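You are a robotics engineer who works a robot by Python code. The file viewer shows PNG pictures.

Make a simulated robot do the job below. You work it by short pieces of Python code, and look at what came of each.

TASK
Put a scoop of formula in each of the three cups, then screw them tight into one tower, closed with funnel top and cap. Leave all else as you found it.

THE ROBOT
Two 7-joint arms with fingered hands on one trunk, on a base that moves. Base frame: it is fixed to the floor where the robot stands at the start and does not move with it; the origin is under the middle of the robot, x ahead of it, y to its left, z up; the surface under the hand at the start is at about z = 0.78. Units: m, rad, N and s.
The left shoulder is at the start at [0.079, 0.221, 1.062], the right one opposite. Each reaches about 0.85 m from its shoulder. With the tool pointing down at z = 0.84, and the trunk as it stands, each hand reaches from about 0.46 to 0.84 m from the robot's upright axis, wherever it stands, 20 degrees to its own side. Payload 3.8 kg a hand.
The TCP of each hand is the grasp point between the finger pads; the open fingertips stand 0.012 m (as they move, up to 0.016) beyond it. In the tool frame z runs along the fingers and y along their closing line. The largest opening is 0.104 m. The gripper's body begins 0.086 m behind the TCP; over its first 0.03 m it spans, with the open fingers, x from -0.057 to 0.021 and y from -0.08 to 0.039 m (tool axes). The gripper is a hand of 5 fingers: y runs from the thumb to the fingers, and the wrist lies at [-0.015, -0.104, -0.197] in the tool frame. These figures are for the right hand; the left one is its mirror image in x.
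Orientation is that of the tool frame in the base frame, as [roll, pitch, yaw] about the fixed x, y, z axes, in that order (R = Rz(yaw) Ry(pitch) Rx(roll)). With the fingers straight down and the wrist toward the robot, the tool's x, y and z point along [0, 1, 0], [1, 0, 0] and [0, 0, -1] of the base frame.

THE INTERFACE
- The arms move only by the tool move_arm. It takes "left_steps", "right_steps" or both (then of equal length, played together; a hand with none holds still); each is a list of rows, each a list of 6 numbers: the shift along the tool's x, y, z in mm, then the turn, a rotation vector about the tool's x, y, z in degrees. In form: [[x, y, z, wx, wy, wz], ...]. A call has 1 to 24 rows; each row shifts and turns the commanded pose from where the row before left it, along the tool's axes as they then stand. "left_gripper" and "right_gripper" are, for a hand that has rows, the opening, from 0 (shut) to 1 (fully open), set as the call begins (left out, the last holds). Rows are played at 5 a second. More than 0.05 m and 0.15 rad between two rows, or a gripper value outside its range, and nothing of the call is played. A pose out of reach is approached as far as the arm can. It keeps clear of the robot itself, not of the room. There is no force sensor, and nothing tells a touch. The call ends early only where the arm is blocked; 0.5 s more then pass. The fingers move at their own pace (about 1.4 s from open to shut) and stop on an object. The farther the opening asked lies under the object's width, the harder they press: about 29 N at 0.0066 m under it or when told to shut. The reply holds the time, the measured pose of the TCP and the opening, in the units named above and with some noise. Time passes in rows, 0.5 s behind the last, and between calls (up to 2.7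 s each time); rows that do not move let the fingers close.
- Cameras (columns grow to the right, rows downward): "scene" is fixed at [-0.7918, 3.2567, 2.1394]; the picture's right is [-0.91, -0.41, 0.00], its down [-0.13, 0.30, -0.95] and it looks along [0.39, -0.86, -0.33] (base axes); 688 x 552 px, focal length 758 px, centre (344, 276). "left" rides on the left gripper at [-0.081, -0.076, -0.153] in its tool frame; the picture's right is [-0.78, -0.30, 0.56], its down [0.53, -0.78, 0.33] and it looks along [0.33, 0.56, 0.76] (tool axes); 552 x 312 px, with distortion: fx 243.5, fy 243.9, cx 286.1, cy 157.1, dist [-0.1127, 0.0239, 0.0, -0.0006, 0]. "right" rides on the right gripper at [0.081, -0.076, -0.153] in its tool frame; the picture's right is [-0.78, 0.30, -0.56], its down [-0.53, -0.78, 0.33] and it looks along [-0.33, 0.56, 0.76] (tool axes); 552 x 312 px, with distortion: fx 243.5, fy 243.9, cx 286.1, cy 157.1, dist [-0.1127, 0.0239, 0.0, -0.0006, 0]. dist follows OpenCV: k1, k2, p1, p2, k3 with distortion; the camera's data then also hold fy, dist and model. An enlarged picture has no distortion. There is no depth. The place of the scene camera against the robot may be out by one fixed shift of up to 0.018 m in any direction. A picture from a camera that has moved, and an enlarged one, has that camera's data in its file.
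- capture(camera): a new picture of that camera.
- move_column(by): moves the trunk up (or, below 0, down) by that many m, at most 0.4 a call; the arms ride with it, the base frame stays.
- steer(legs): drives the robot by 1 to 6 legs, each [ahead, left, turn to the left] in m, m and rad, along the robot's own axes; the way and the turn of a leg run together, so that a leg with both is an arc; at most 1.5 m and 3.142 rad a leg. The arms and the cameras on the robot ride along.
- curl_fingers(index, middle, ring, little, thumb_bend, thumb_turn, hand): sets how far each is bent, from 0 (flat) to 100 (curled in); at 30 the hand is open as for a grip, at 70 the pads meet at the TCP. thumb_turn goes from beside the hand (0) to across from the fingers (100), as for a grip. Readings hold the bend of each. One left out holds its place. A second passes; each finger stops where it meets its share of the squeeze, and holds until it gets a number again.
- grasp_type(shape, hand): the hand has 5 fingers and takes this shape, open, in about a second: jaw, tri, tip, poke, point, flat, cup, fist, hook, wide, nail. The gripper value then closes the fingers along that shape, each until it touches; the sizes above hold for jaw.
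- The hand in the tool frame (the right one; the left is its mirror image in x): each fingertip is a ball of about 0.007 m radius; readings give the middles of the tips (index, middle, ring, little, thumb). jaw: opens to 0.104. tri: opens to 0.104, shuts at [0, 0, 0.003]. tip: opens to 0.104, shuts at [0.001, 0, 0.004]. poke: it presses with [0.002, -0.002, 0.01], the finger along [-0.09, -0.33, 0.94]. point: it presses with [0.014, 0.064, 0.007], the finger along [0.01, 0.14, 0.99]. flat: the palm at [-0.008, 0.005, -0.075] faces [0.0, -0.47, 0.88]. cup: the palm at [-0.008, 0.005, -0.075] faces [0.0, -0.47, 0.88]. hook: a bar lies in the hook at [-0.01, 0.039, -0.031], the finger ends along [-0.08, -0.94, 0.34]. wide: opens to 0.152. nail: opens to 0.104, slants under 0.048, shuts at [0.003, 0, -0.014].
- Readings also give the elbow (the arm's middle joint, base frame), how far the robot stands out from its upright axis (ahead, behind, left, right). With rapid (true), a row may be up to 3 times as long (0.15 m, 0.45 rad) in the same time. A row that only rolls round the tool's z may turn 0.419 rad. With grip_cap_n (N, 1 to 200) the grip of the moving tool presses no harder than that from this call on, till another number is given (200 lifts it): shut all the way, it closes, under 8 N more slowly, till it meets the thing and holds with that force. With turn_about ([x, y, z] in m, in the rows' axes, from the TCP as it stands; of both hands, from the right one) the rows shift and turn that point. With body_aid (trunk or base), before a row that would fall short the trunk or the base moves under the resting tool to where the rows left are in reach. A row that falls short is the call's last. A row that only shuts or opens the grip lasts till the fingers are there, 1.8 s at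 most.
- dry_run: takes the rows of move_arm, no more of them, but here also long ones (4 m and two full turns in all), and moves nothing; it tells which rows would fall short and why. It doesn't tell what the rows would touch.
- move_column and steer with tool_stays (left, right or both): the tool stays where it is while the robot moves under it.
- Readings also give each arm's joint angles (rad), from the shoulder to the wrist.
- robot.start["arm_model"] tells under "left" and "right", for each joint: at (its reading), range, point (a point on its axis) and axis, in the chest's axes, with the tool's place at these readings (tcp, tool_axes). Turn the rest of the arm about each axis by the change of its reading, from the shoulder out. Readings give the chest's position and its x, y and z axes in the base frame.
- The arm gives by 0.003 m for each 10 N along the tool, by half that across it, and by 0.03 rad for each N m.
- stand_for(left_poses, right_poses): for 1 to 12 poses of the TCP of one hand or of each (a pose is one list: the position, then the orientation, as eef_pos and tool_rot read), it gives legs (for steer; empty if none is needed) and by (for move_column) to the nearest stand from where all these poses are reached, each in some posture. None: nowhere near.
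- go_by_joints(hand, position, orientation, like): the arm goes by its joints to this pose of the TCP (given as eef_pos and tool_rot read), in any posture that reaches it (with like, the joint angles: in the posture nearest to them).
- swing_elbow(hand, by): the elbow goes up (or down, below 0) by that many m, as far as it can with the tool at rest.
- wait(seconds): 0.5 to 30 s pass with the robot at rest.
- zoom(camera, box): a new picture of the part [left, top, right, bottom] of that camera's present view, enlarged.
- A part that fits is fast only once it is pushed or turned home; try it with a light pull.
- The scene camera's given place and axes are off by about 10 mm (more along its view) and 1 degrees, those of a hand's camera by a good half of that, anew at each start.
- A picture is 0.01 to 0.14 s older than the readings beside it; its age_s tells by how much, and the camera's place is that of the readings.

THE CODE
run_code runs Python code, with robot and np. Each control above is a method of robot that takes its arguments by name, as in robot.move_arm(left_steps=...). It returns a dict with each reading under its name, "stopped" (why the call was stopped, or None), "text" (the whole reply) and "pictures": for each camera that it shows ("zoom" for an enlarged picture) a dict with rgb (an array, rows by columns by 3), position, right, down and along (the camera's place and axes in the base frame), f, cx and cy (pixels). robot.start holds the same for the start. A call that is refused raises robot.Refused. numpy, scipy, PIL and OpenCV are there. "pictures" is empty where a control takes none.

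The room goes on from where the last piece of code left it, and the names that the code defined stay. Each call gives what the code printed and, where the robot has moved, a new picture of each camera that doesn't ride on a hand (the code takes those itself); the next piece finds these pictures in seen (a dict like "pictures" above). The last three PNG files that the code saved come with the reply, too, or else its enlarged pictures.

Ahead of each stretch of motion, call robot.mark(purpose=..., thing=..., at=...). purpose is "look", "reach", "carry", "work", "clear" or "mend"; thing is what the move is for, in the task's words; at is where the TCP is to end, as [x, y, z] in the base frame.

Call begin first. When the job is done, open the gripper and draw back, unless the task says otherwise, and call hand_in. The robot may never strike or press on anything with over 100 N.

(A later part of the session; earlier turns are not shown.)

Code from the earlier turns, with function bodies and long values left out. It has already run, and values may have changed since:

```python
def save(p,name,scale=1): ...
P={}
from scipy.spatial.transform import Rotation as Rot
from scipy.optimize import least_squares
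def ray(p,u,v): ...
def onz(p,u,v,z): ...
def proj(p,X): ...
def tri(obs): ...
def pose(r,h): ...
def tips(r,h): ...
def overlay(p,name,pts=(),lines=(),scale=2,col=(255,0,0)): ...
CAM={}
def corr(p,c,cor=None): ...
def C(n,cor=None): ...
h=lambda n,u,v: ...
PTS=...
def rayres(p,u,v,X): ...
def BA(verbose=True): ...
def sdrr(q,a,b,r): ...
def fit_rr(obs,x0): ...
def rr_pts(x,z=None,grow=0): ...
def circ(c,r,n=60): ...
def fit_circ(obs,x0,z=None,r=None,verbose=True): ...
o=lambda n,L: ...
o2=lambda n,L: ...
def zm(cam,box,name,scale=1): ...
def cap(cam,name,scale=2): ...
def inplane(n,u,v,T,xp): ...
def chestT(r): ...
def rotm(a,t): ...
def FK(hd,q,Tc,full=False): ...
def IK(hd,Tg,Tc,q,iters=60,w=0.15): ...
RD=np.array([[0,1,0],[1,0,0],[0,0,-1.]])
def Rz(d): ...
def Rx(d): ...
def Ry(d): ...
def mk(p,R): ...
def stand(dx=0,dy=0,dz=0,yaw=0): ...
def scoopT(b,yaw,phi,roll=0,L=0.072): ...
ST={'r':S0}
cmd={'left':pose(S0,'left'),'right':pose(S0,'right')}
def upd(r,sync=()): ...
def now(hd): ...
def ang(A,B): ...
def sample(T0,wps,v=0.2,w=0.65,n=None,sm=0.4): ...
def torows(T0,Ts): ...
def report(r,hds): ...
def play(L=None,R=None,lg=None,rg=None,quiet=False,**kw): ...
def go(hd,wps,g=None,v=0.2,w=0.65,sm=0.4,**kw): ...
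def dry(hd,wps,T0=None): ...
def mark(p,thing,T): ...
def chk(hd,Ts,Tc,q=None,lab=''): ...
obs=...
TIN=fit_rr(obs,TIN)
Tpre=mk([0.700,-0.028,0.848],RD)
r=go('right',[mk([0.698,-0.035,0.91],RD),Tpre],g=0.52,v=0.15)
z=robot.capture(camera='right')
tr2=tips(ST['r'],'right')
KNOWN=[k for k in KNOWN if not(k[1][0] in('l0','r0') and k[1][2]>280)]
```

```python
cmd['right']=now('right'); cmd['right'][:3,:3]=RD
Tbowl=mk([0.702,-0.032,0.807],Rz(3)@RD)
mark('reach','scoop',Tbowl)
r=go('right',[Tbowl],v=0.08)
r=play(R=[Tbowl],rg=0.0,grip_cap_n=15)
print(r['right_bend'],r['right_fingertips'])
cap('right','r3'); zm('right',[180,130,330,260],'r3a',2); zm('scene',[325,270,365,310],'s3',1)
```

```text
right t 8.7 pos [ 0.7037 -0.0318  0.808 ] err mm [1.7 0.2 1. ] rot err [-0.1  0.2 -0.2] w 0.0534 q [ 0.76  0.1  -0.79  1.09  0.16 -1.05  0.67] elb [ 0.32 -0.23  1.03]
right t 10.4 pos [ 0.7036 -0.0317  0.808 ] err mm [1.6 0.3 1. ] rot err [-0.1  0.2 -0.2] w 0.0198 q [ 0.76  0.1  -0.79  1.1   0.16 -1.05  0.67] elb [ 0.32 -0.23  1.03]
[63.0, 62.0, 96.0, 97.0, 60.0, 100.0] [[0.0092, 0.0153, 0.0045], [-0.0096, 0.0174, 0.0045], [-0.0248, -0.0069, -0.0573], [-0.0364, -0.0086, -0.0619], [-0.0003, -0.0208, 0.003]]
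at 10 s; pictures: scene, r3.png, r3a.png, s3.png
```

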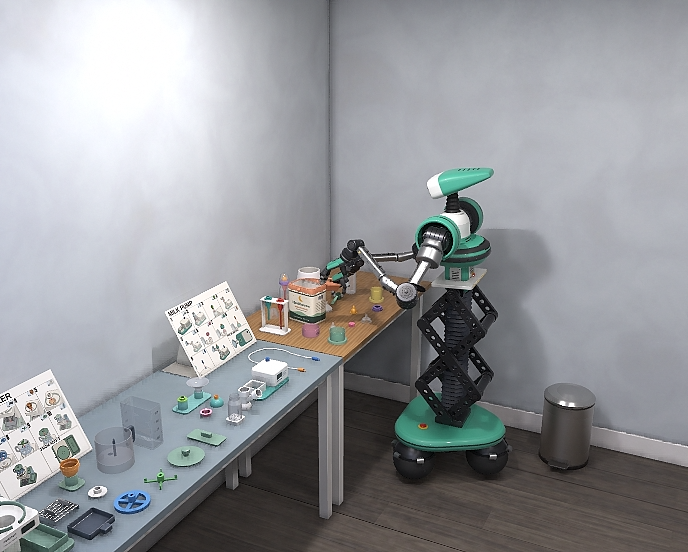

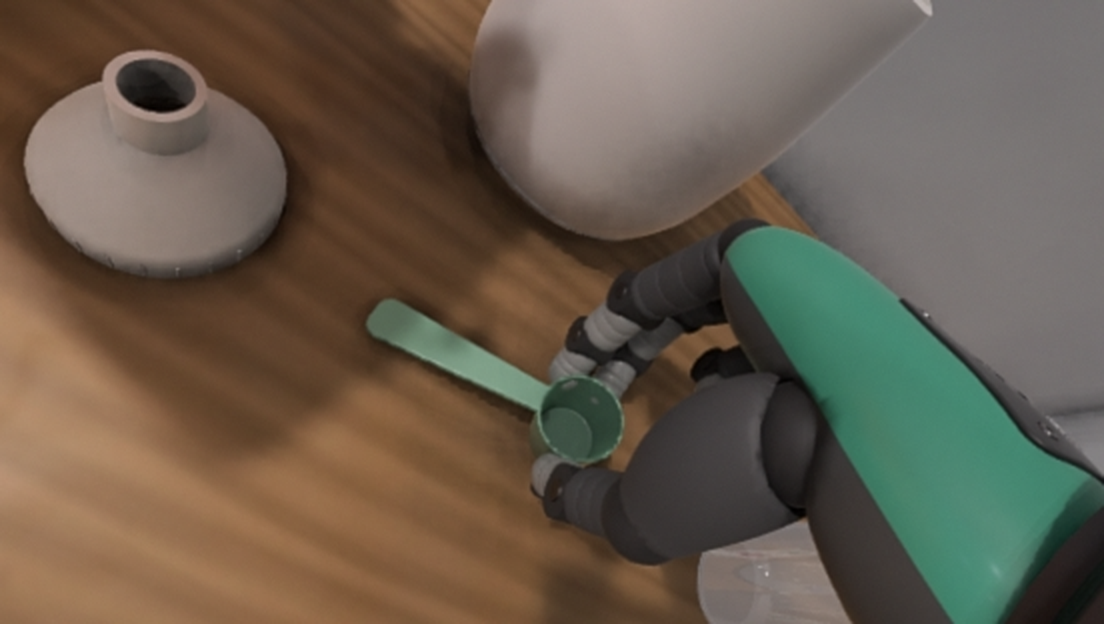

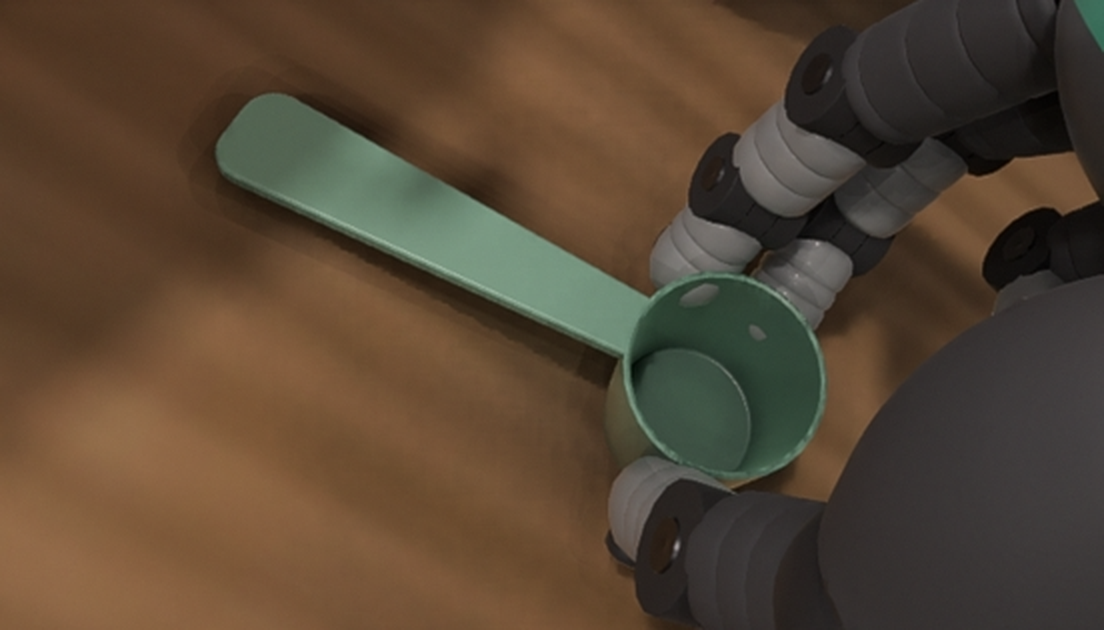

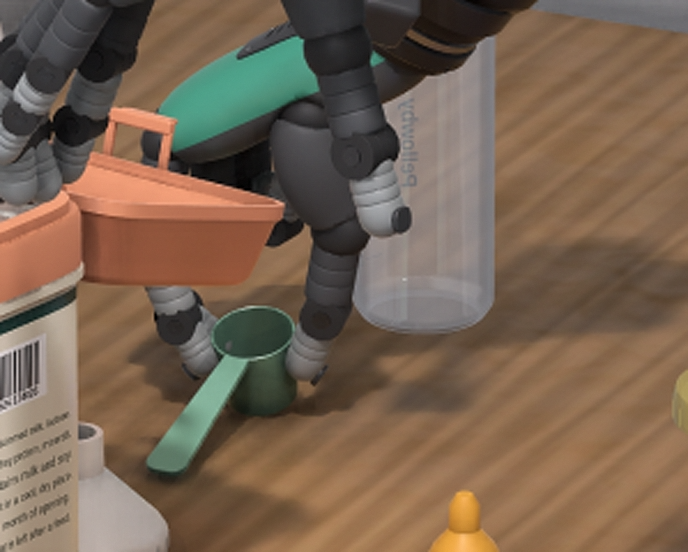

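```python
PTS['spout'].append(h('r3',155,85))
# scoop frame: origin bowl rim centre, z = from handle end toward bowl, y = opening, x = y cross z
SM={'bowl':[0,0,0],'hend':[0,0,-0.0803],'j1':[0.0047,0,-0.0137],'j2':[-0.0047,0,-0.0137]}
def fit_scoop(obs,T0,rim=(),edges=(),verbose=True):
    def mkT(x): return T0@mk(x[:3],Rot.from_rotvec(x[3:]).as_matrix())
    def f(x):
        T=mkT(x); r=[x[:3]/0.02,x[3:]/0.5]
        for k,n,u,v in obs:
            X=T[:3,:3]@np.array(SM[k])+T[:3,3]; r.append(rayres(C(n),u,v,X)/(0.001 if CAM[n]=='scene' else 0.0005))
        for n,u,v in rim:
            o_,d=ray(C(n),u,v); oi=T[:3,:3].T@(o_-T[:3,3]); di=T[:3,:3].T@d; q=oi-di*oi[1]/di[1]; r.append([(np.linalg.norm(q)-0.0145)/0.0005*abs(di[1])])
        return np.concatenate(r)
    s=least_squares(f,np.zeros(6),x_scale=0.01,loss='soft_l1'); T=mkT(s.x)
    if verbose: print('res',np.round(s.fun[6:],1))
    return T
hh=np.array([0.05,-0.93,0.36]); hh/=np.linalg.norm(hh); nn=np.array([0,0.36,0.93]); nn-=hh*(nn@hh); nn/=np.linalg.norm(nn)
Ts0=mk([0.7017,-0.0282,0.8133],np.stack([np.cross(nn,hh),nn,hh],1))
print(Ts0)
Ts_table=fit_scoop([('bowl',*h('r2a',514,402)),('hend',*h('r2a',72,242)),('j1',*h('r2a',444,345)),('j2',*h('r2a',426,395)),('bowl','s2',245,334),('hend','s2',173,476),('j1','s2',220,359),('j2','s2',243,362)],Ts0,rim=o2('r2a',[(514,316),(603,405),(520,488),(427,405),(580,345),(450,460),(578,463)]))
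print(Ts_table)
Ts=fit_scoop([('bowl',*h('r3a',725,376)),('hend',*h('r3a',238,117)),('j1',*h('r3a',650,297)),('j2',*h('r3a',624,353)),('bowl','s3',254,332),('hend','s3',165,470),('j1','s3',224,355),('j2','s3',247,360)],Ts0,rim=o2('r3a',[(720,272),(826,385),(735,479),(624,370),(795,305),(660,450),(800,452)]))
print(Ts); GR=np.linalg.inv(now('right'))@Ts; print('in right tool\n',GR)
Tplace=now('right').copy()
```

```text
[[ 0.9987  0.      0.0501  0.7017]
 [ 0.0467  0.361  -0.9314 -0.0282]
 [-0.0181  0.9326  0.3605  0.8133]
 [ 0.      0.      0.      1.    ]]
res [ 0.1 -0.7  0.2 -0.8 -0.2 -0.4  1.7  0.8  0.1  1.1  1.5 -0.2 -0.2 -0.2  0.  -1.4  1.5 -0.1 -0.1 -1.5  0.   0.3 -0.2  0.  -0.   1.8  0.   0.7  0.7
  0.1  1.3]
[[ 0.9775 -0.2071  0.0394  0.7015]
 [ 0.1161  0.3729 -0.9206 -0.0271]
 [ 0.1759  0.9045  0.3885  0.8144]
 [ 0.      0.      0.      1.    ]]
res [-0.  -1.4  0.3 -0.2 -0.1 -0.1  1.6  0.5  0.   0.6  0.9 -0.1  1.2  0.   0.  -0.7  0.6 -0.   2.1 -1.3  0.1  2.2 -0.1  0.   0.2  1.1  1.   0.2  0.2
  0.   2. ]
[[ 0.9762 -0.2108 -0.0511  0.6972]
 [ 0.0303  0.3658 -0.9302 -0.0291]
 [ 0.2148  0.9065  0.3635  0.8148]
 [ 0.      0.      0.      1.    ]]
in right tool
 [[-0.018   0.3748 -0.9269  0.0029]
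 [ 0.9757 -0.1959 -0.0981 -0.0063]
 [-0.2183 -0.9062 -0.3622 -0.0068]
 [ 0.      0.      0.      1.    ]]
at 10 s; pictures: none, as the robot has not moved
```

```python
VIEWS={
 'z11':dict(rim=[(648,355),(690,287),(755,271),(830,293),(873,370),(840,425),(760,449),(680,423)],bot=[(705,415),(755,401),(795,408),(820,428)],hend=(212,156),j1=(672,296),j2=(647,344),s=2),
 'r1a':dict(rim=[(669,375),(715,287),(815,250),(900,280),(939,360),(900,440),(790,484),(705,455)],bot=[(835,360),(885,375),(911,405),(770,380),(730,425)],hend=(175,141),j1=(709,290),j2=(670,353),s=2),
 'l1b':dict(rim=[(587,125),(620,55),(690,0),(899,15),(860,90),(760,155),(665,180),(605,160)],bot=[(835,86),(770,97),(705,130),(670,165)],hend=(203,561),j1=(596,160),j2=(654,179),s=2),
 'r2a':dict(rim=[(514,316),(603,405),(520,488),(427,405),(580,345),(450,460),(578,463),(450,340)],bot=[(490,387),(549,440),(545,470),(530,404),(455,398)],hend=(72,242),j1=(444,345),j2=(426,395),s=2),
 'z14':dict(rim=[(1097,410),(1120,374),(1170,360),(1205,370),(1217,392),(1195,426),(1155,438),(1110,430)],bot=[],hend=(1052,601),j1=(1119,434),j2=(1152,436),s=2)}
def scoop_res(T,V,n,sh,off=np.zeros(3)):
    R_,D_,Rb,L_,dy,hw=sh; p=C(n); p['position']=p['position']+off; r=[]; s=V['s']; sg=0.0005 if CAM[n]=='scene' else 0.0003
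    pts={'hend':[0,dy,-L_],'j1':[hw,0,-np.sqrt(R_**2-hw**2)],'j2':[-hw,0,-np.sqrt(R_**2-hw**2)]}
    for k in pts:
        if k in V: r+=list(rayres(p,V[k][0]/s,V[k][1]/s,T[:3,:3]@np.array(pts[k])+T[:3,3])/sg)
    for key,yy,rr in [('rim',0,R_),('bot',-D_,Rb)]:
        for u,v in V.get(key,[]):
            o_,d=ray(p,u/s,v/s); oi=T[:3,:3].T@(o_-T[:3,3]); di=T[:3,:3].T@d; q=oi+di*(yy-oi[1])/di[1]
            e=np.array([q[0],0,q[2]]); nr=np.linalg.norm(e); e/=nr; tg=np.array([-e[2],0,e[0]]); m=np.cross(tg,di); m/=np.linalg.norm(m)
            r.append((nr-rr)*abs(m@e)/sg)
    return np.array(r)
def f(x):
    T=Ts0@mk(x[:3],Rot.from_rotvec(x[3:6]).as_matrix()); r=[x[12:]/0.0015]
    for i,n in enumerate(VIEWS): r.append(scoop_res(T,VIEWS[n],n,x[6:12],x[12+3*i:15+3*i]))
    return np.concatenate(r)
s=least_squares(f,np.r_[np.zeros(6),0.0145,0.025,0.011,0.08,0,0.0045,np.zeros(15)],x_scale=0.01,loss='soft_l1')
SH=s.x[6:12]; Ts_table=Ts0@mk(s.x[:3],Rot.from_rotvec(s.x[3:6]).as_matrix()); print(SH,'\n',Ts_table,'\n',s.x[12:].reshape(-1,3),np.sqrt(np.mean(s.fun**2)))
def fit_scoop(VS,T0):
    def f(x):
        T=T0@mk(x[:3],Rot.from_rotvec(x[3:6]).as_matrix()); r=[x[6:]/0.0015,x[:3]/0.05,x[3:6]/1.0]
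        for i,n in enumerate(VS): r.append(scoop_res(T,VS[n],n,SH,x[6+3*i:9+3*i]))
        return np.concatenate(r)
    s=least_squares(f,np.zeros(6+3*len(VS)),x_scale=0.01,loss='soft_l1'); print('rms',np.sqrt(np.mean(s.fun**2)),'offs',s.x[6:])
    return T0@mk(s.x[:3],Rot.from_rotvec(s.x[3:6]).as_matrix())
Ts=fit_scoop({'r3a':dict(rim=[(720,272),(826,385),(735,479),(624,370),(795,305),(660,450),(800,452),(655,293)],bot=[(680,349),(725,367),(749,420),(740,463),(640,365)],hend=(238,117),j1=(650,297),j2=(624,353),s=2),
 's3':dict(rim=[(212,337),(230,314),(260,307),(285,314),(295,329),(280,351),(250,358)],hend=(165,470),j1=(224,355),j2=(247,360),s=1)},Ts_table)
print(Ts); GR=np.linalg.inv(now('right'))@Ts; print('in right tool\n',GR)
```

```text
[ 0.0157  0.0282  0.012   0.0811 -0.0004  0.0046] 
 [[ 0.9981  0.0355  0.0498  0.7022]
 [ 0.0339  0.357  -0.9335 -0.0287]
 [-0.0509  0.9334  0.3551  0.8132]
 [ 0.      0.      0.      1.    ]] 
 [[-0.0007 -0.0002 -0.0007]
 [ 0.0019  0.0003  0.0003]
 [ 0.0005 -0.0004 -0.0009]
 [-0.001   0.0002  0.0023]
 [-0.0001  0.     -0.0001]] 0.6125653995437386
rms 0.6976160738540076 offs [ 0.0005 -0.0001  0.0006 -0.0005  0.0001 -0.0006]
[[ 0.9987 -0.0385 -0.0323  0.6993]
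 [-0.0176  0.3339 -0.9425 -0.0311]
 [ 0.0471  0.9418  0.3328  0.8127]
 [ 0.      0.      0.      1.    ]]
in right tool
 [[-0.0667  0.3344 -0.9401  0.0009]
 [ 0.9965 -0.0254 -0.0798 -0.0042]
 [-0.0506 -0.9421 -0.3316 -0.0047]
 [ 0.      0.      0.      1.    ]]
at 10 s; pictures: none, as the robot has not moved
```

```python
def scoopF(b,yaw,phi,roll=0): return mk(b,Rz(yaw)@Ry(-(90-phi))@RD@Rz(roll))
Sho=scoopF([0.59,0.03,1.04],-50,20)
TRho=Sho@np.linalg.inv(GR)
TLpre=Sho@mk([0.001,-0.001,-0.077-0.03],np.eye(3))
Tup=cmd['right'].copy(); Tup[2,3]+=0.07; Tup[1,3]-=0.005
wr=[(Tup,0.12),TRho]
dry('right',wr); dry('left',[TLpre])
print(TRho,TLpre)
mark('carry','scoop',TRho)
r=upd(robot.grasp_type(shape='tip',hand='left')); print(r['left_bend'],r['left_fingertips'])
cmd['left']=now('left')
sR=sample(cmd['right'],wr); 
TLmid=TLpre@mk([0,0,-0.03],np.eye(3))
sL=sample(cmd['left'],[TLmid,(TLpre,0.08)])
print(len(sR),len(sL))
sL=[cmd['left']]*max(0,len(sR)+1-len(sL))+sL
r=play(L=sL,R=sR,lg=0.28)
print(r['left_bend'],r['left_fingertips'],r['right_fingertips'])
cap('left','l4'); cap('right','r4'); zm('scene',[325,245,395,305],'s4',2)
```

```text
right dry: every row is in reach
right fingertips at the last pose, as now bent (base frame): [[0.595, 0.052, 1.038], [0.607, 0.043, 1.027], [0.626, -0.01, 1.064], [0.634, -0.02, 1.062], [0.575, 0.021, 1.034]]
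left dry: every row is in reach
left fingertips at the last pose, as now bent (base frame): [[0.538, 0.086, 1.128], [0.552, 0.096, 1.129], [0.563, 0.11, 1.131], [0.562, 0.134, 1.135], [0.516, 0.122, 1.019]]
[[-0.5454  0.7096 -0.4461  0.5914]
 [ 0.5462  0.7046  0.453   0.0347]
 [ 0.6358  0.0034 -0.7719  1.0358]
 [ 0.      0.      0.      1.    ]] [[ 0.766   0.2198  0.604   0.5259]
 [ 0.6428 -0.262  -0.7198  0.1079]
 [ 0.      0.9397 -0.342   1.0757]
 [ 0.      0.      0.      1.    ]]
[31.0, 92.0, 93.0, 93.0, 30.0, 97.0] [[-0.0006, 0.0585, 0.0031], [0.0091, -0.0034, -0.0444], [0.0249, -0.0068, -0.052], [0.0382, -0.0084, -0.0567], [-0.0001, -0.0588, 0.0014]]
13 16
left t 14.9 pos [0.5257 0.1089 1.0783] err mm [-0.2  1.   2.6] rot err [ 0.1  0.2 -0.1] w 0.029 q [-0.18  0.24  0.12  2.17  1.9  -0.79 -1.34] elb [0.08 0.29 0.95]
right t 14.9 pos [0.5926 0.0337 1.0353] err mm [ 1.2 -1.  -0.5] rot err [0.2 0.2 0.1] w 0.0184 q [ 0.84  0.2  -0.47  1.43  1.26 -1.47  0.09] elb [ 0.34 -0.26  1.05]
[59.0, 93.0, 95.0, 96.0, 59.0, 100.0] [[0.0002, 0.0215, 0.0044], [0.0096, -0.0032, -0.0469], [0.0252, -0.0069, -0.0547], [0.0376, -0.0073, -0.0624], [0.0002, -0.0219, 0.0039]] [[0.0094, 0.0138, 0.0045], [-0.0087, 0.0157, 0.0037], [-0.0247, -0.0042, -0.0651], [-0.0369, -0.0055, -0.0701], [0.0015, -0.0205, 0.0034]]
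at 15 s; pictures: scene, l4.png, r4.png, s4.png
```

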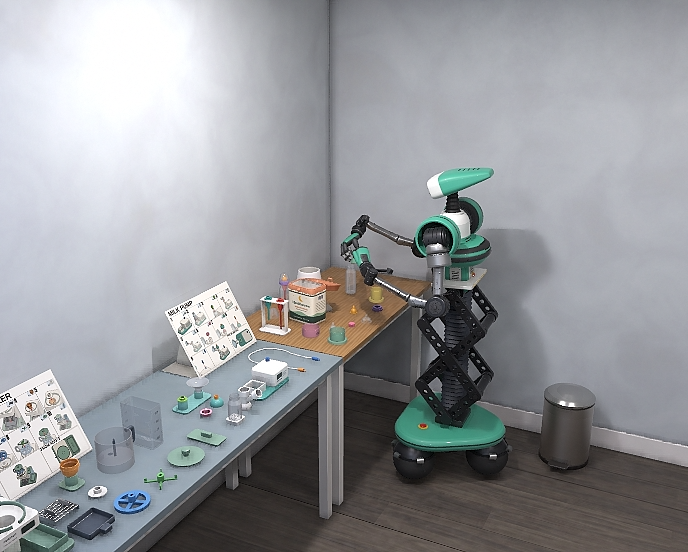

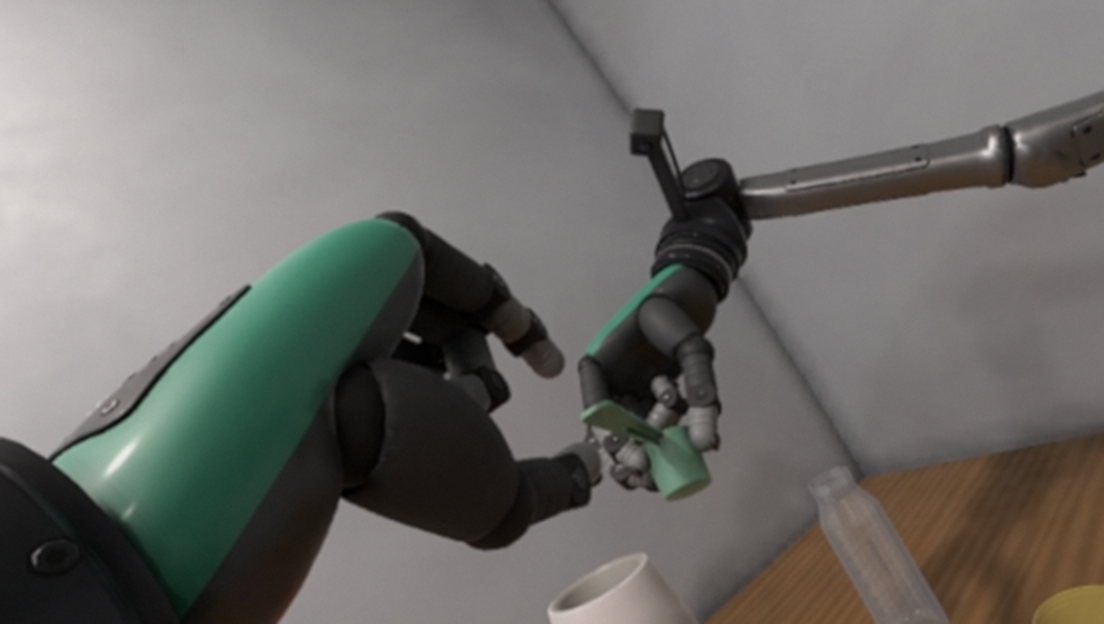

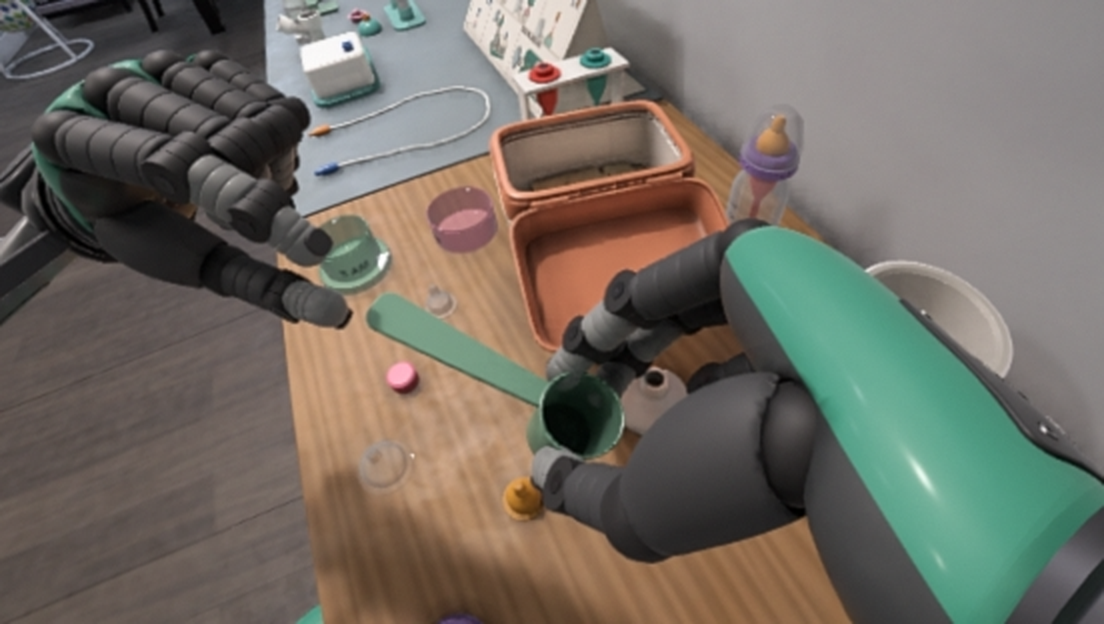

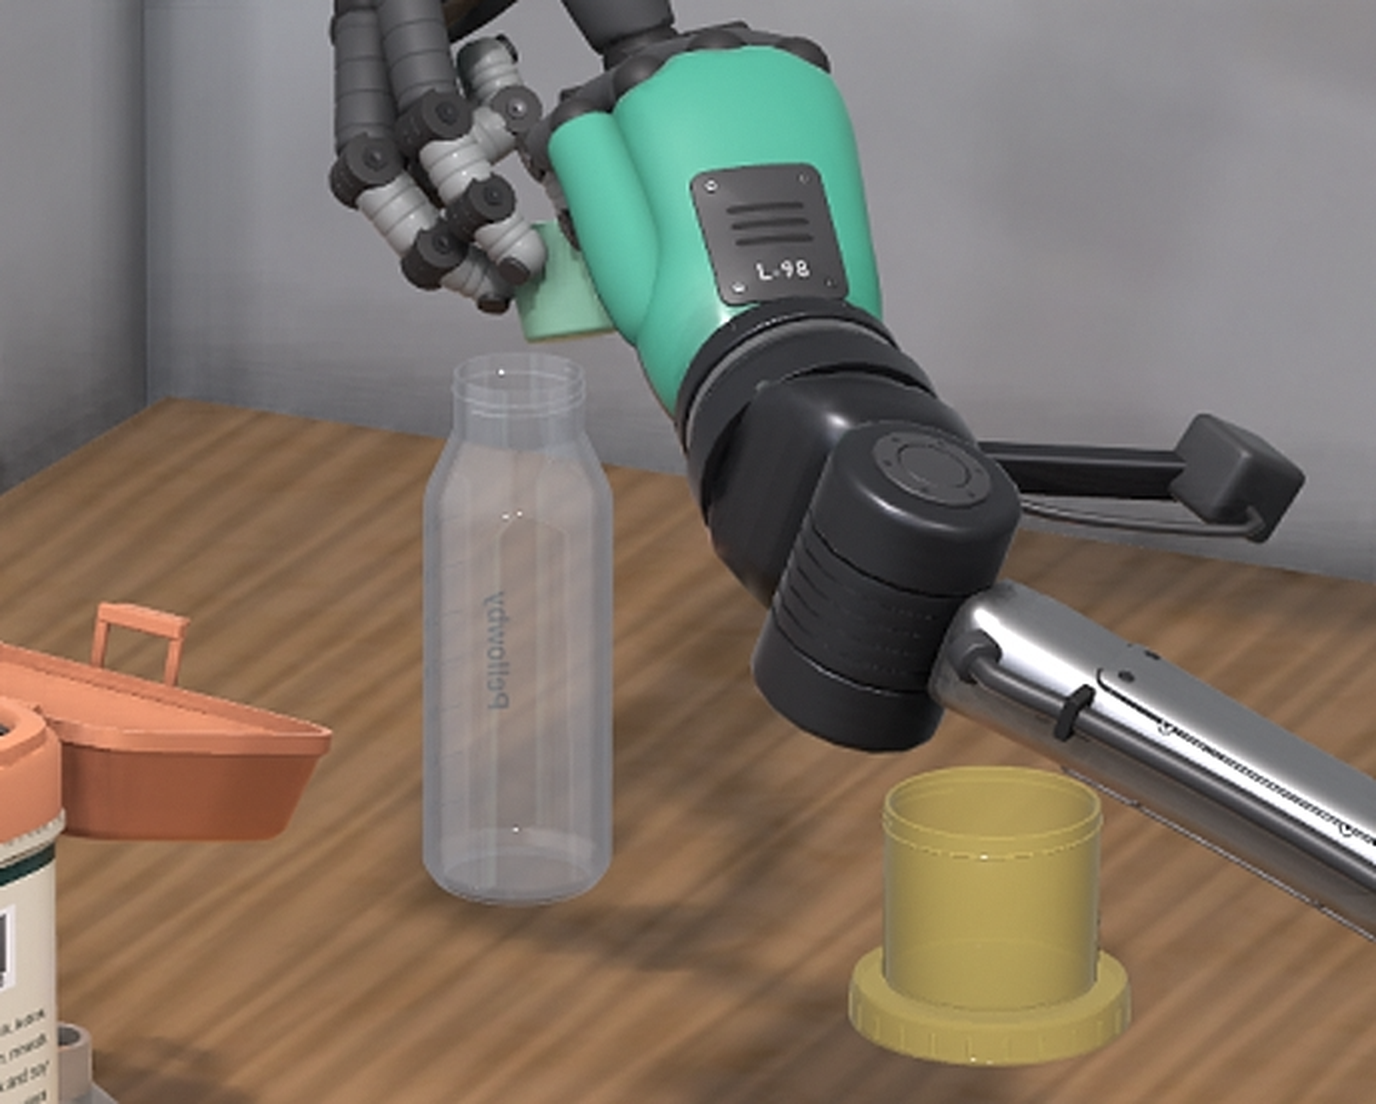

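```python
zm('right',[125,100,325,245],'r4a',2); zm('left',[255,165,375,260],'l4a',2); zm('right',[235,40,365,115],'r4b',2)
```

```text
at 15 s; pictures: r4a.png, l4a.png, r4b.png
```

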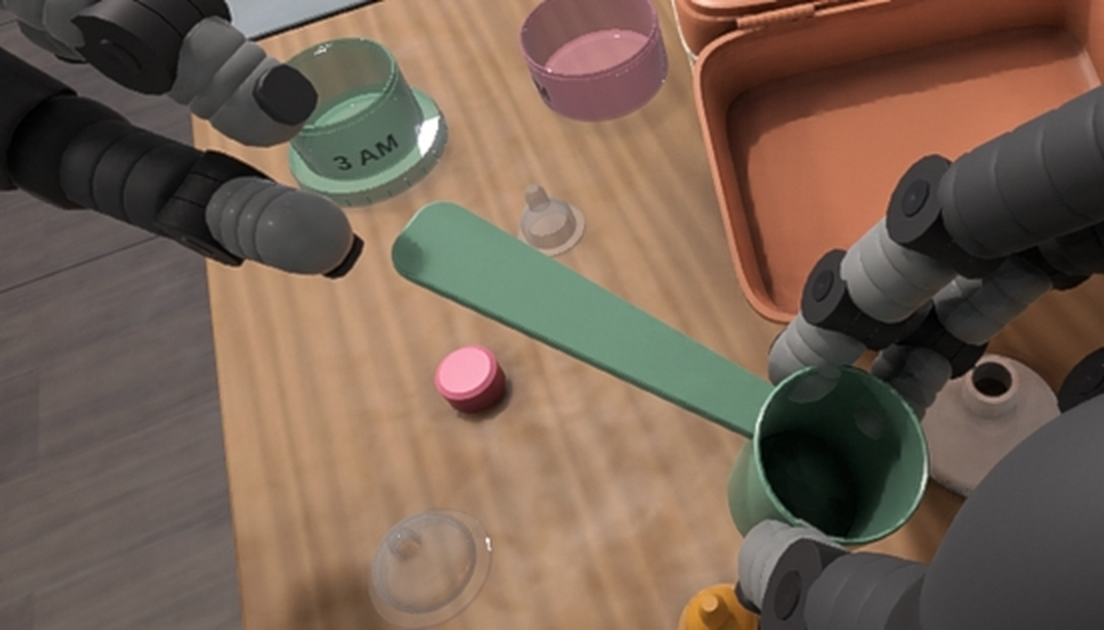

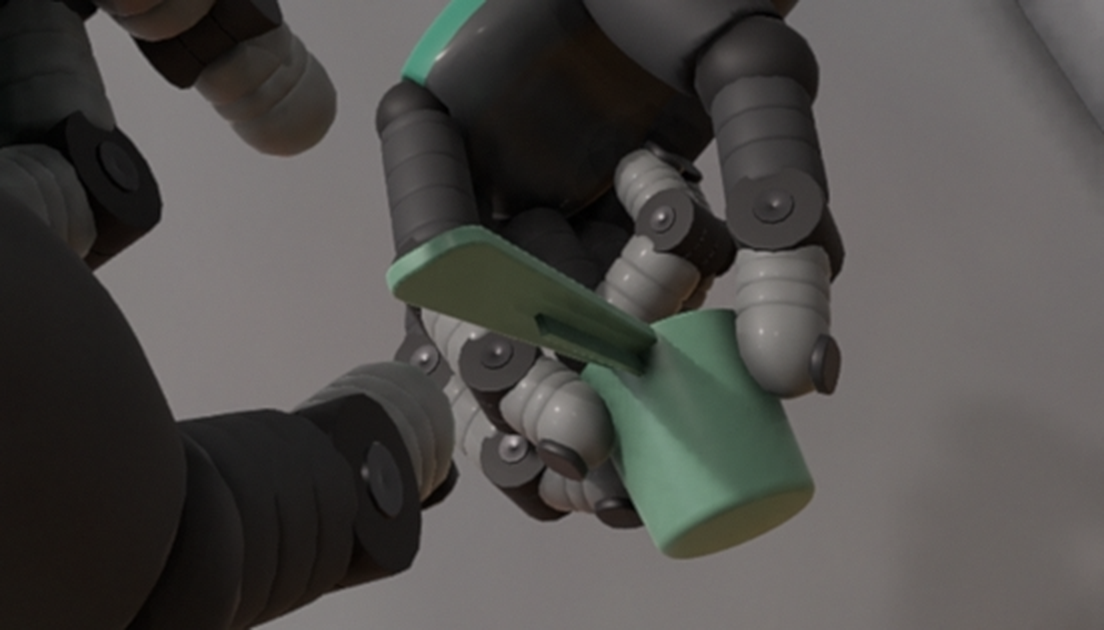

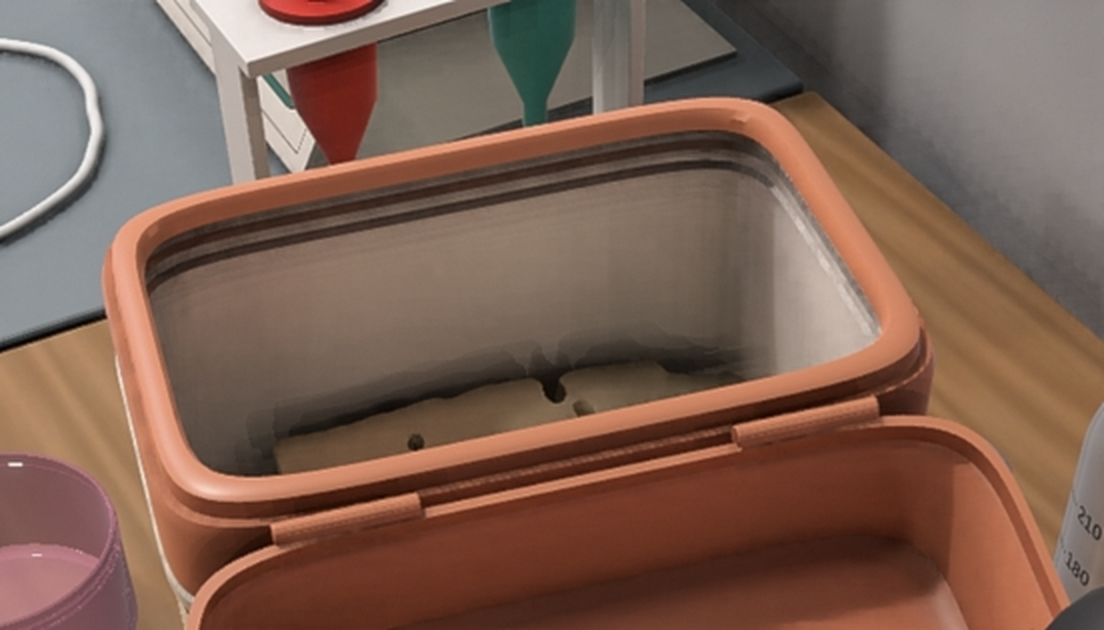

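```python
r=ST['r']; tl4=tips(r,'left'); tr4=tips(r,'right')
KNOWN+=[(tl4[0],h('r4a',263,99),.001),(tl4[4],h('r4a',312,232),.001),(tl4[0],h('l4a',287,107),.001),(tr4[4],h('l4a',784,351),.001),(tr4[0],h('l4a',569,424),.001),(tr4[0],h('s4',515,248),.001)]
PTS['cap'].append(h('r4a',467,374)); PTS['gteat'].append(h('r4a',534,190)); PTS['spout'].append(h('r4a',993,378)); PTS['teat'].append(h('r4a',711,603)); PTS['rack'].append(h('r4b',249,65))
PTS['hend4']=[h('r4a',408,226),h('l4a',424,245)]
XP=BA()
TL=now('left'); inv=np.linalg.inv
def loc(T,X): return T[:3,:3].T@(np.array(X)-T[:3,3])
print('hend in left tool',loc(TL,XP['hend4']))
print('direct',[loc(TL,tri(ob)[0]) for ob in ([(C('r4a'),263/2,99/2),(C('l4a'),287/2,107/2)],[(C('r4a'),408/2,226/2),(C('l4a'),424/2,245/2)])])
Ts=fit_scoop({'r4a':dict(rim=[(835,365),(928,460),(850,544),(754,440),(895,392),(905,522),(780,383),(775,497)],hend=(408,226),j1=(774,384),j2=(754,436),s=2),'l4a':dict(hend=(424,245),s=2)},now('right')@GR)
print(inv(TL)@Ts); print(inv(now('right'))@Ts)
```

```text
bTL [0.65   0.3061 0.9242] [np.float64(0.1), np.float64(0.4), np.float64(0.4)]
bTR [0.641  0.2678 0.9227] [np.float64(0.4), np.float64(0.3), np.float64(0.1)]
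bBR [0.6415 0.2679 0.9008] [np.float64(0.6), np.float64(0.4), np.float64(0.5)]
bBL [0.6503 0.3072 0.9015] [np.float64(0.4), np.float64(0.1), np.float64(0.3)]
hend [0.6971 0.0479 0.7855] [np.float64(0.1), np.float64(1.3), np.float64(1.2), np.float64(0.4), np.float64(0.5)]
spout [0.6984 0.1231 0.8286] [np.float64(1.9), np.float64(1.1), np.float64(1.1), np.float64(0.6), np.float64(1.0), np.float64(1.5)]
teat [0.559  0.1001 0.8167] [np.float64(0.2), np.float64(1.0), np.float64(1.0), np.float64(2.4), np.float64(0.2)]
cap [0.4998 0.2621 0.7965] [np.float64(0.9), np.float64(0.4), np.float64(0.3), np.float64(1.3)]
latN [0.6672 0.1066 0.9443] [np.float64(0.5), np.float64(0.5)]
latF [0.6929 0.1016 0.9433] [np.float64(0.3), np.float64(1.1), np.float64(1.3)]
rack [0.7331 0.4358 0.9349] [np.float64(0.4), np.float64(0.3), np.float64(0.3)]
bowl [ 0.7012 -0.0273  0.8138] [np.float64(0.3), np.float64(1.4), np.float64(1.9), np.float64(0.5)]
gteat [0.5619 0.3344 0.8181] [np.float64(0.9), np.float64(1.8), np.float64(0.5), np.float64(0.1)]
tabF [0.7047 0.0952 0.9296] [np.float64(0.3), np.float64(0.3)]
junc1 [ 0.7054 -0.0129  0.8088] [np.float64(0.3), np.float64(1.8), np.float64(1.0), np.float64(0.4), np.float64(0.3)]
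junc2 [ 0.6961 -0.0134  0.8095] [np.float64(0.3), np.float64(1.6), np.float64(1.2), np.float64(0.5), np.float64(0.4)]
p1 [0.7496 0.262  0.8978] [np.float64(0.1), np.float64(0.1)]
p2 [0.7474 0.2812 0.8996] [np.float64(0.1), np.float64(0.1)]
p3 [0.7797 0.2464 0.8999] [np.float64(0.3), np.float64(0.3)]
hend4 [0.5428 0.0875 1.0724] [np.float64(0.3), np.float64(0.3)]
{'scene': array([ 0.0023,  0.0073, -0.0025,  0.0065,  0.0054,  0.0092]), 'left': array([ 0.0053, -0.001 ,  0.0044, -0.0042,  0.0043, -0.0013]), 'right': array([-0.0017, -0.0014,  0.0115, -0.002 , -0.0061, -0.0065])}
[np.float64(0.4), np.float64(1.6), np.float64(1.1), np.float64(1.3), np.float64(2.0), np.float64(2.1), np.float64(1.1), np.float64(0.4), np.float64(0.8), np.float64(1.1), np.float64(1.4), np.float64(1.0), np.float64(1.6), np.float64(0.7), np.float64(0.4), np.float64(2.3), np.float64(0.3), np.float64(2.4), np.float64(1.3)]
hend in left tool [-0.0005  0.004   0.0277]
direct [array([0.0002, 0.0195, 0.0045]), array([-0.0005,  0.004 ,  0.0277])]
rms 0.5718258848275226 offs [-0.0001 -0.0003 -0.0001  0.0001  0.0003  0.0001]
[[ 0.9965  0.0791  0.0272  0.0017]
 [-0.0775  0.9954 -0.0558 -0.0003]
 [-0.0315  0.0535  0.9981  0.1086]
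 [ 0.      0.      0.      1.    ]]
[[-0.0675  0.2788 -0.958   0.0025]
 [ 0.9972  0.0491 -0.056  -0.0016]
 [ 0.0314 -0.9591 -0.2813 -0.0046]
 [ 0.      0.      0.      1.    ]]
at 15 s; pictures: none, as the robot has not moved
```

```python
def goal(hd,Tmeas_target):
    """commanded pose that should give this measured pose (keeps the present offset)"""
    return Tmeas_target@inv(now(hd))@cmd[hd]
Tg=Ts@mk([0,-0.0008,-0.0765],Rz(2))
mark('reach','scoop',Tg)
r=go('left',[goal('left',Tg)],v=0.06)
print('off',loc(Tg,now('left')[:3,3]))
r=play(L=[cmd['left']],lg=0.0,grip_cap_n=20)
print(r['left_bend'],r['left_fingertips'],r['right_fingertips'])
zm('right',[125,100,325,245],'r5a',2); zm('left',[255,165,375,260],'l5a',2)
```

```text
left t 16.3 pos [0.5453 0.083  1.0676] err mm [-0.2 -0.7  0.2] rot err [-0.1  0.2 -0.3] w 0.029 q [-0.14  0.25  0.01  2.16  1.74 -0.67 -1.22] elb [0.09 0.29 0.95]
off [-0.0011 -0.0019  0.0021]
left t 18.0 pos [0.5456 0.0831 1.0673] err mm [ 0.1 -0.6 -0.1] rot err [-0.1  0.2 -0.2] w 0.0011 q [-0.14  0.25  0.01  2.16  1.74 -0.67 -1.22] elb [0.09 0.29 0.95]
[70.0, 94.0, 96.0, 97.0, 71.0, 100.0] [[-0.0021, 0.0056, 0.0038], [0.0092, -0.0033, -0.049], [0.0251, -0.0066, -0.0564], [0.0361, -0.0082, -0.0631], [0.0005, -0.0055, 0.002]] [[0.0094, 0.0138, 0.0045], [-0.0087, 0.0157, 0.0037], [-0.0247, -0.0042, -0.0651], [-0.0369, -0.0055, -0.0701], [0.0015, -0.0205, 0.0034]]
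at 18 s; pictures: scene, r5a.png, l5a.png
```

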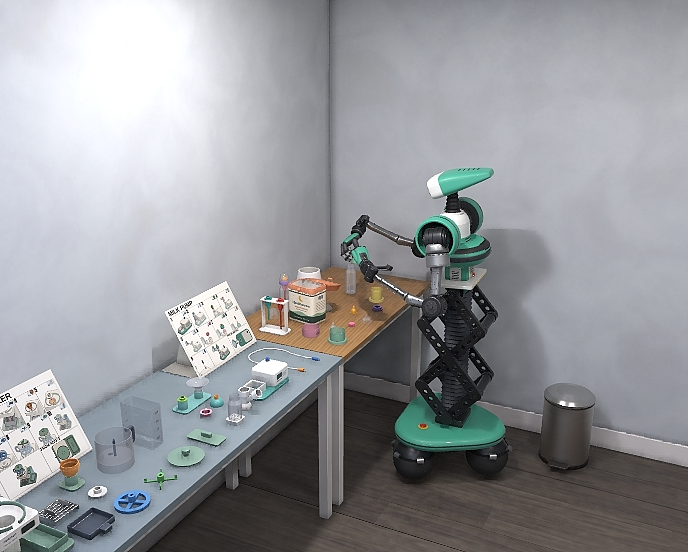

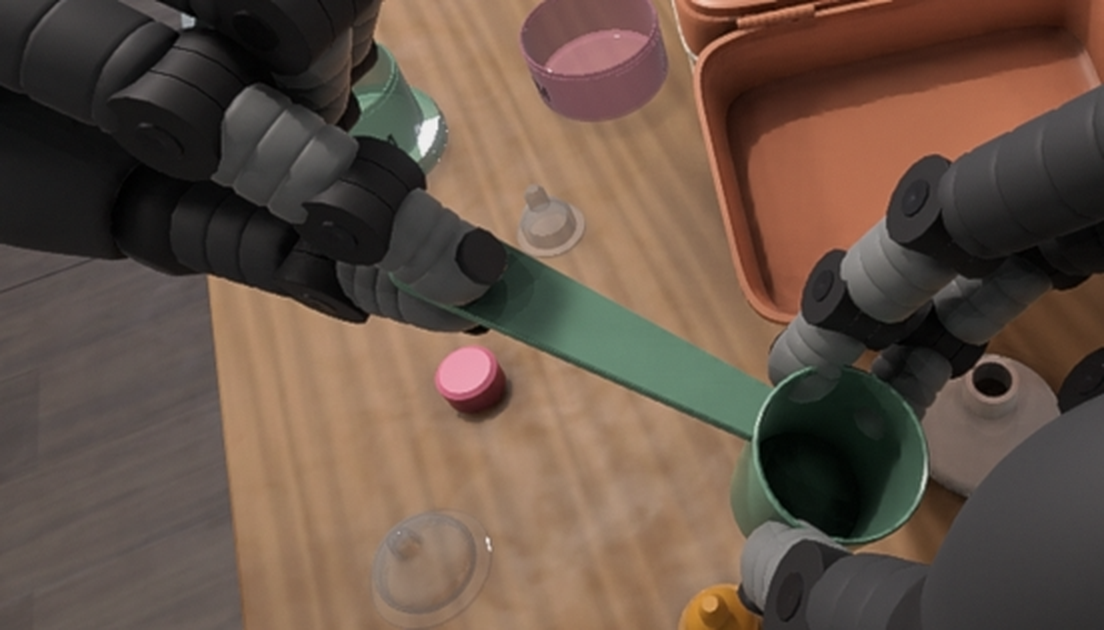

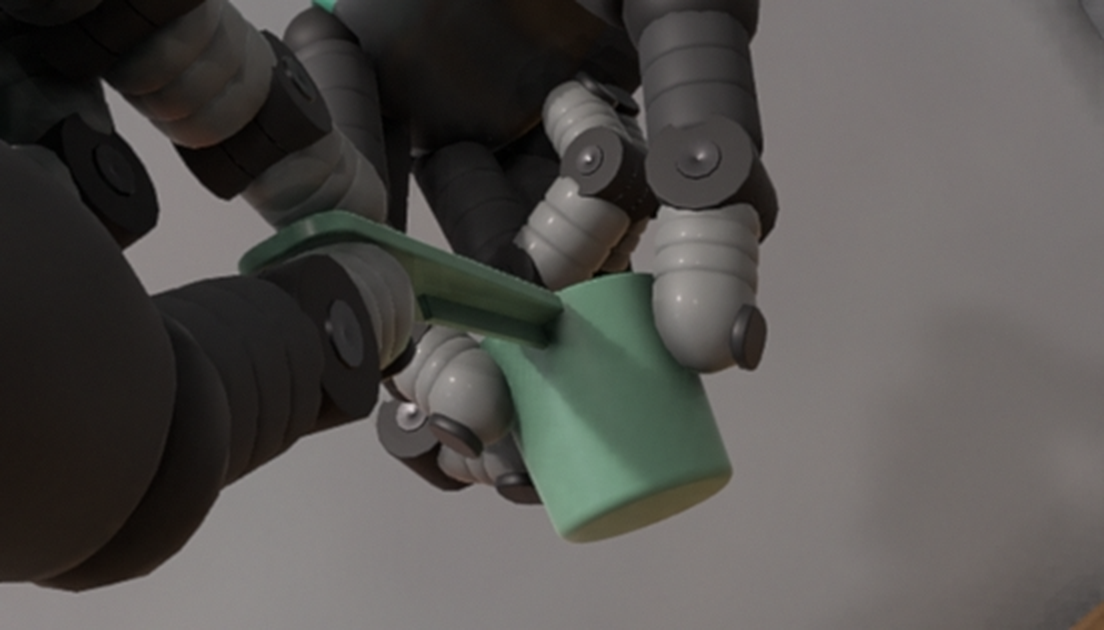

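```python
TRho_meas=now('right').copy(); TRho_cmd=cmd['right'].copy(); TLho_cmd=cmd['left'].copy(); TLho_meas=now('left').copy()
Tpark=cmd['right']@mk([0,0,-0.12],np.eye(3))
dry('right',[Tpark])
mark('clear','scoop',Tpark)
s=[cmd['right']]*2+sample(cmd['right'],[(cmd['right']@mk([0,0,-0.03],np.eye(3)),0.06),Tpark],v=0.15)
r=play(R=s,rg=0.52)
print(r['left_bend'],r['left_fingertips'],r['left_width'])
cap('right','r6'); zm('left',[255,165,375,260],'l6a',2); zm('scene',[335,235,385,280],'s6',1)
```

```text
right dry: every row is in reach
right fingertips at the last pose, as now bent (base frame): [[0.648, -0.003, 1.132], [0.66, -0.012, 1.12], [0.685, -0.066, 1.163], [0.693, -0.076, 1.159], [0.629, -0.033, 1.127]]
right t 21.7 pos [ 0.644  -0.0197  1.1271] err mm [-0.9 -0.  -1.4] rot err [0.2 0.2 0.1] w 0.054 q [ 1.13  0.2  -0.4   1.16  1.34 -1.62  0.03] elb [ 0.38 -0.27  1.12]
[70.0, 100.0, 100.0, 100.0, 70.0, 100.0] [[-0.0021, 0.0056, 0.0038], [0.008, -0.0017, -0.0583], [0.0257, -0.0039, -0.0657], [0.0375, -0.0049, -0.0714], [0.0007, -0.0061, 0.0021]] 0.0008
at 22 s; pictures: scene, r6.png, l6a.png, s6.png
```

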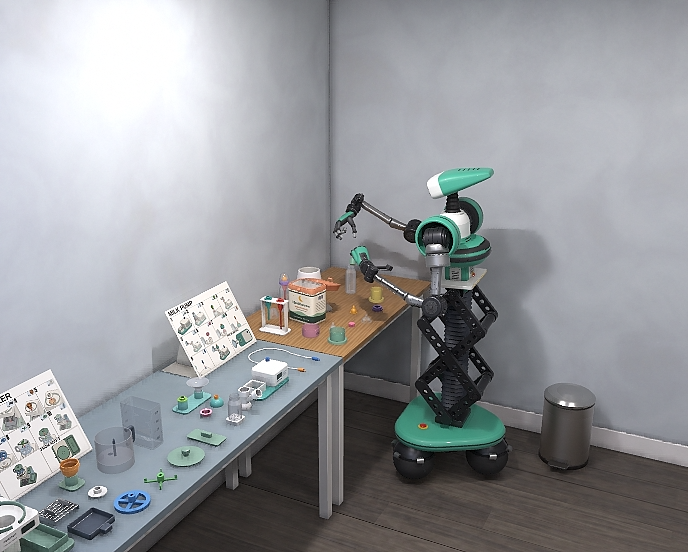

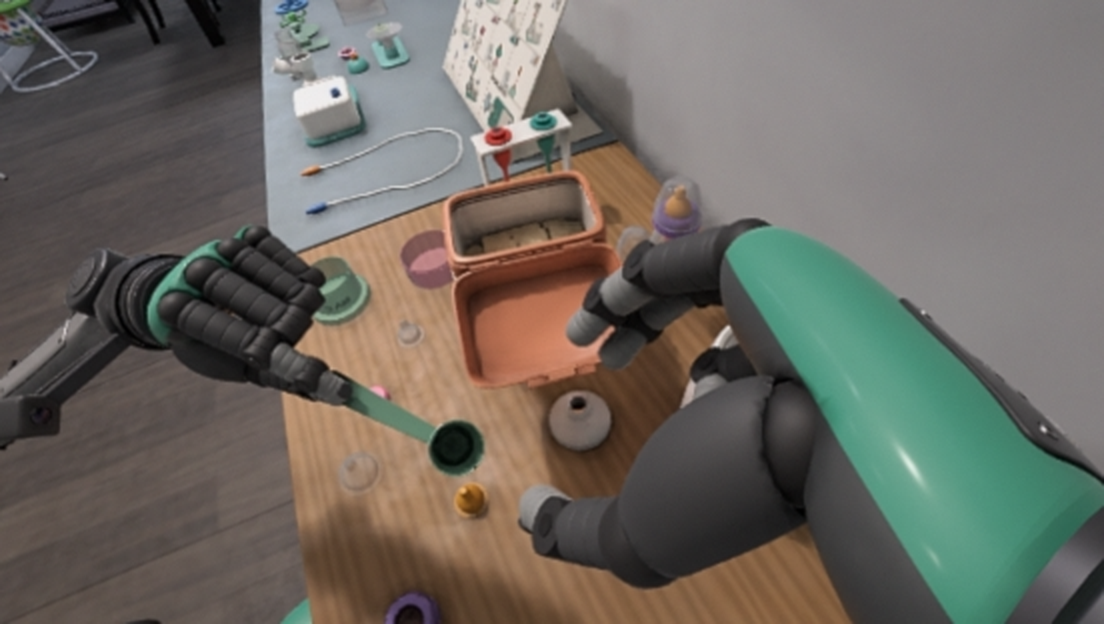

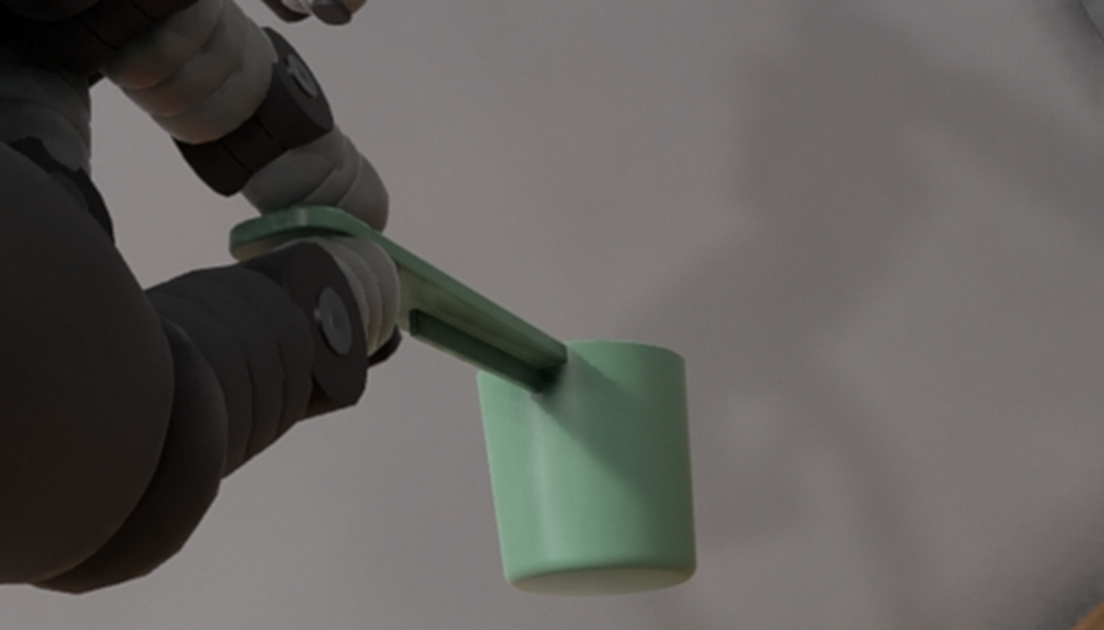

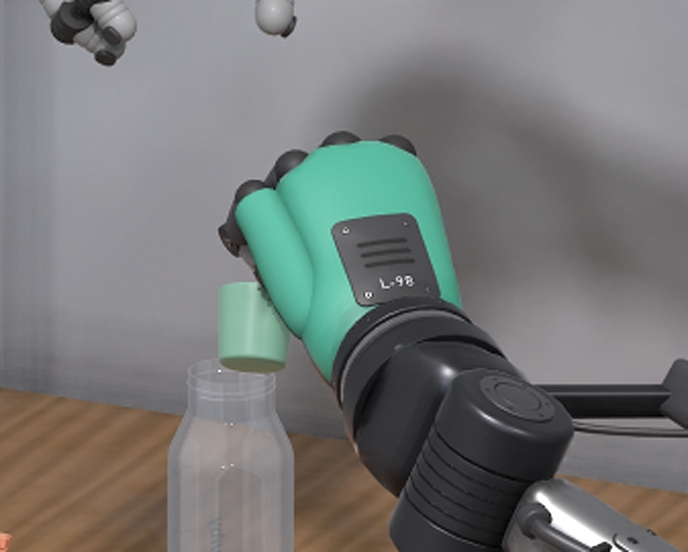

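```python
zm('right',[150,170,260,245],'r6a',2); zm('right',[215,78,315,138],'r6b',2)
def scoop_lines(T):
    t=np.linspace(0,2*np.pi,40); L=[np.c_[0.0157*np.cos(t),0*t,0.0157*np.sin(t)],np.c_[0.0133*np.cos(t),0*t-0.0297,0.0133*np.sin(t)],
      np.array([[0.0046,0,-0.015],[0.0073,0,-0.077],[0.004,0,-0.0811],[-0.004,0,-0.0811],[-0.0073,0,-0.077],[-0.0046,0,-0.015]])]
    return [l@T[:3,:3].T+T[:3,3] for l in L]
overlay(C('r4a'),'o1.png',lines=scoop_lines(Ts))
```

```text
at 22 s; pictures: r6a.png, r6b.png, o1.png
```

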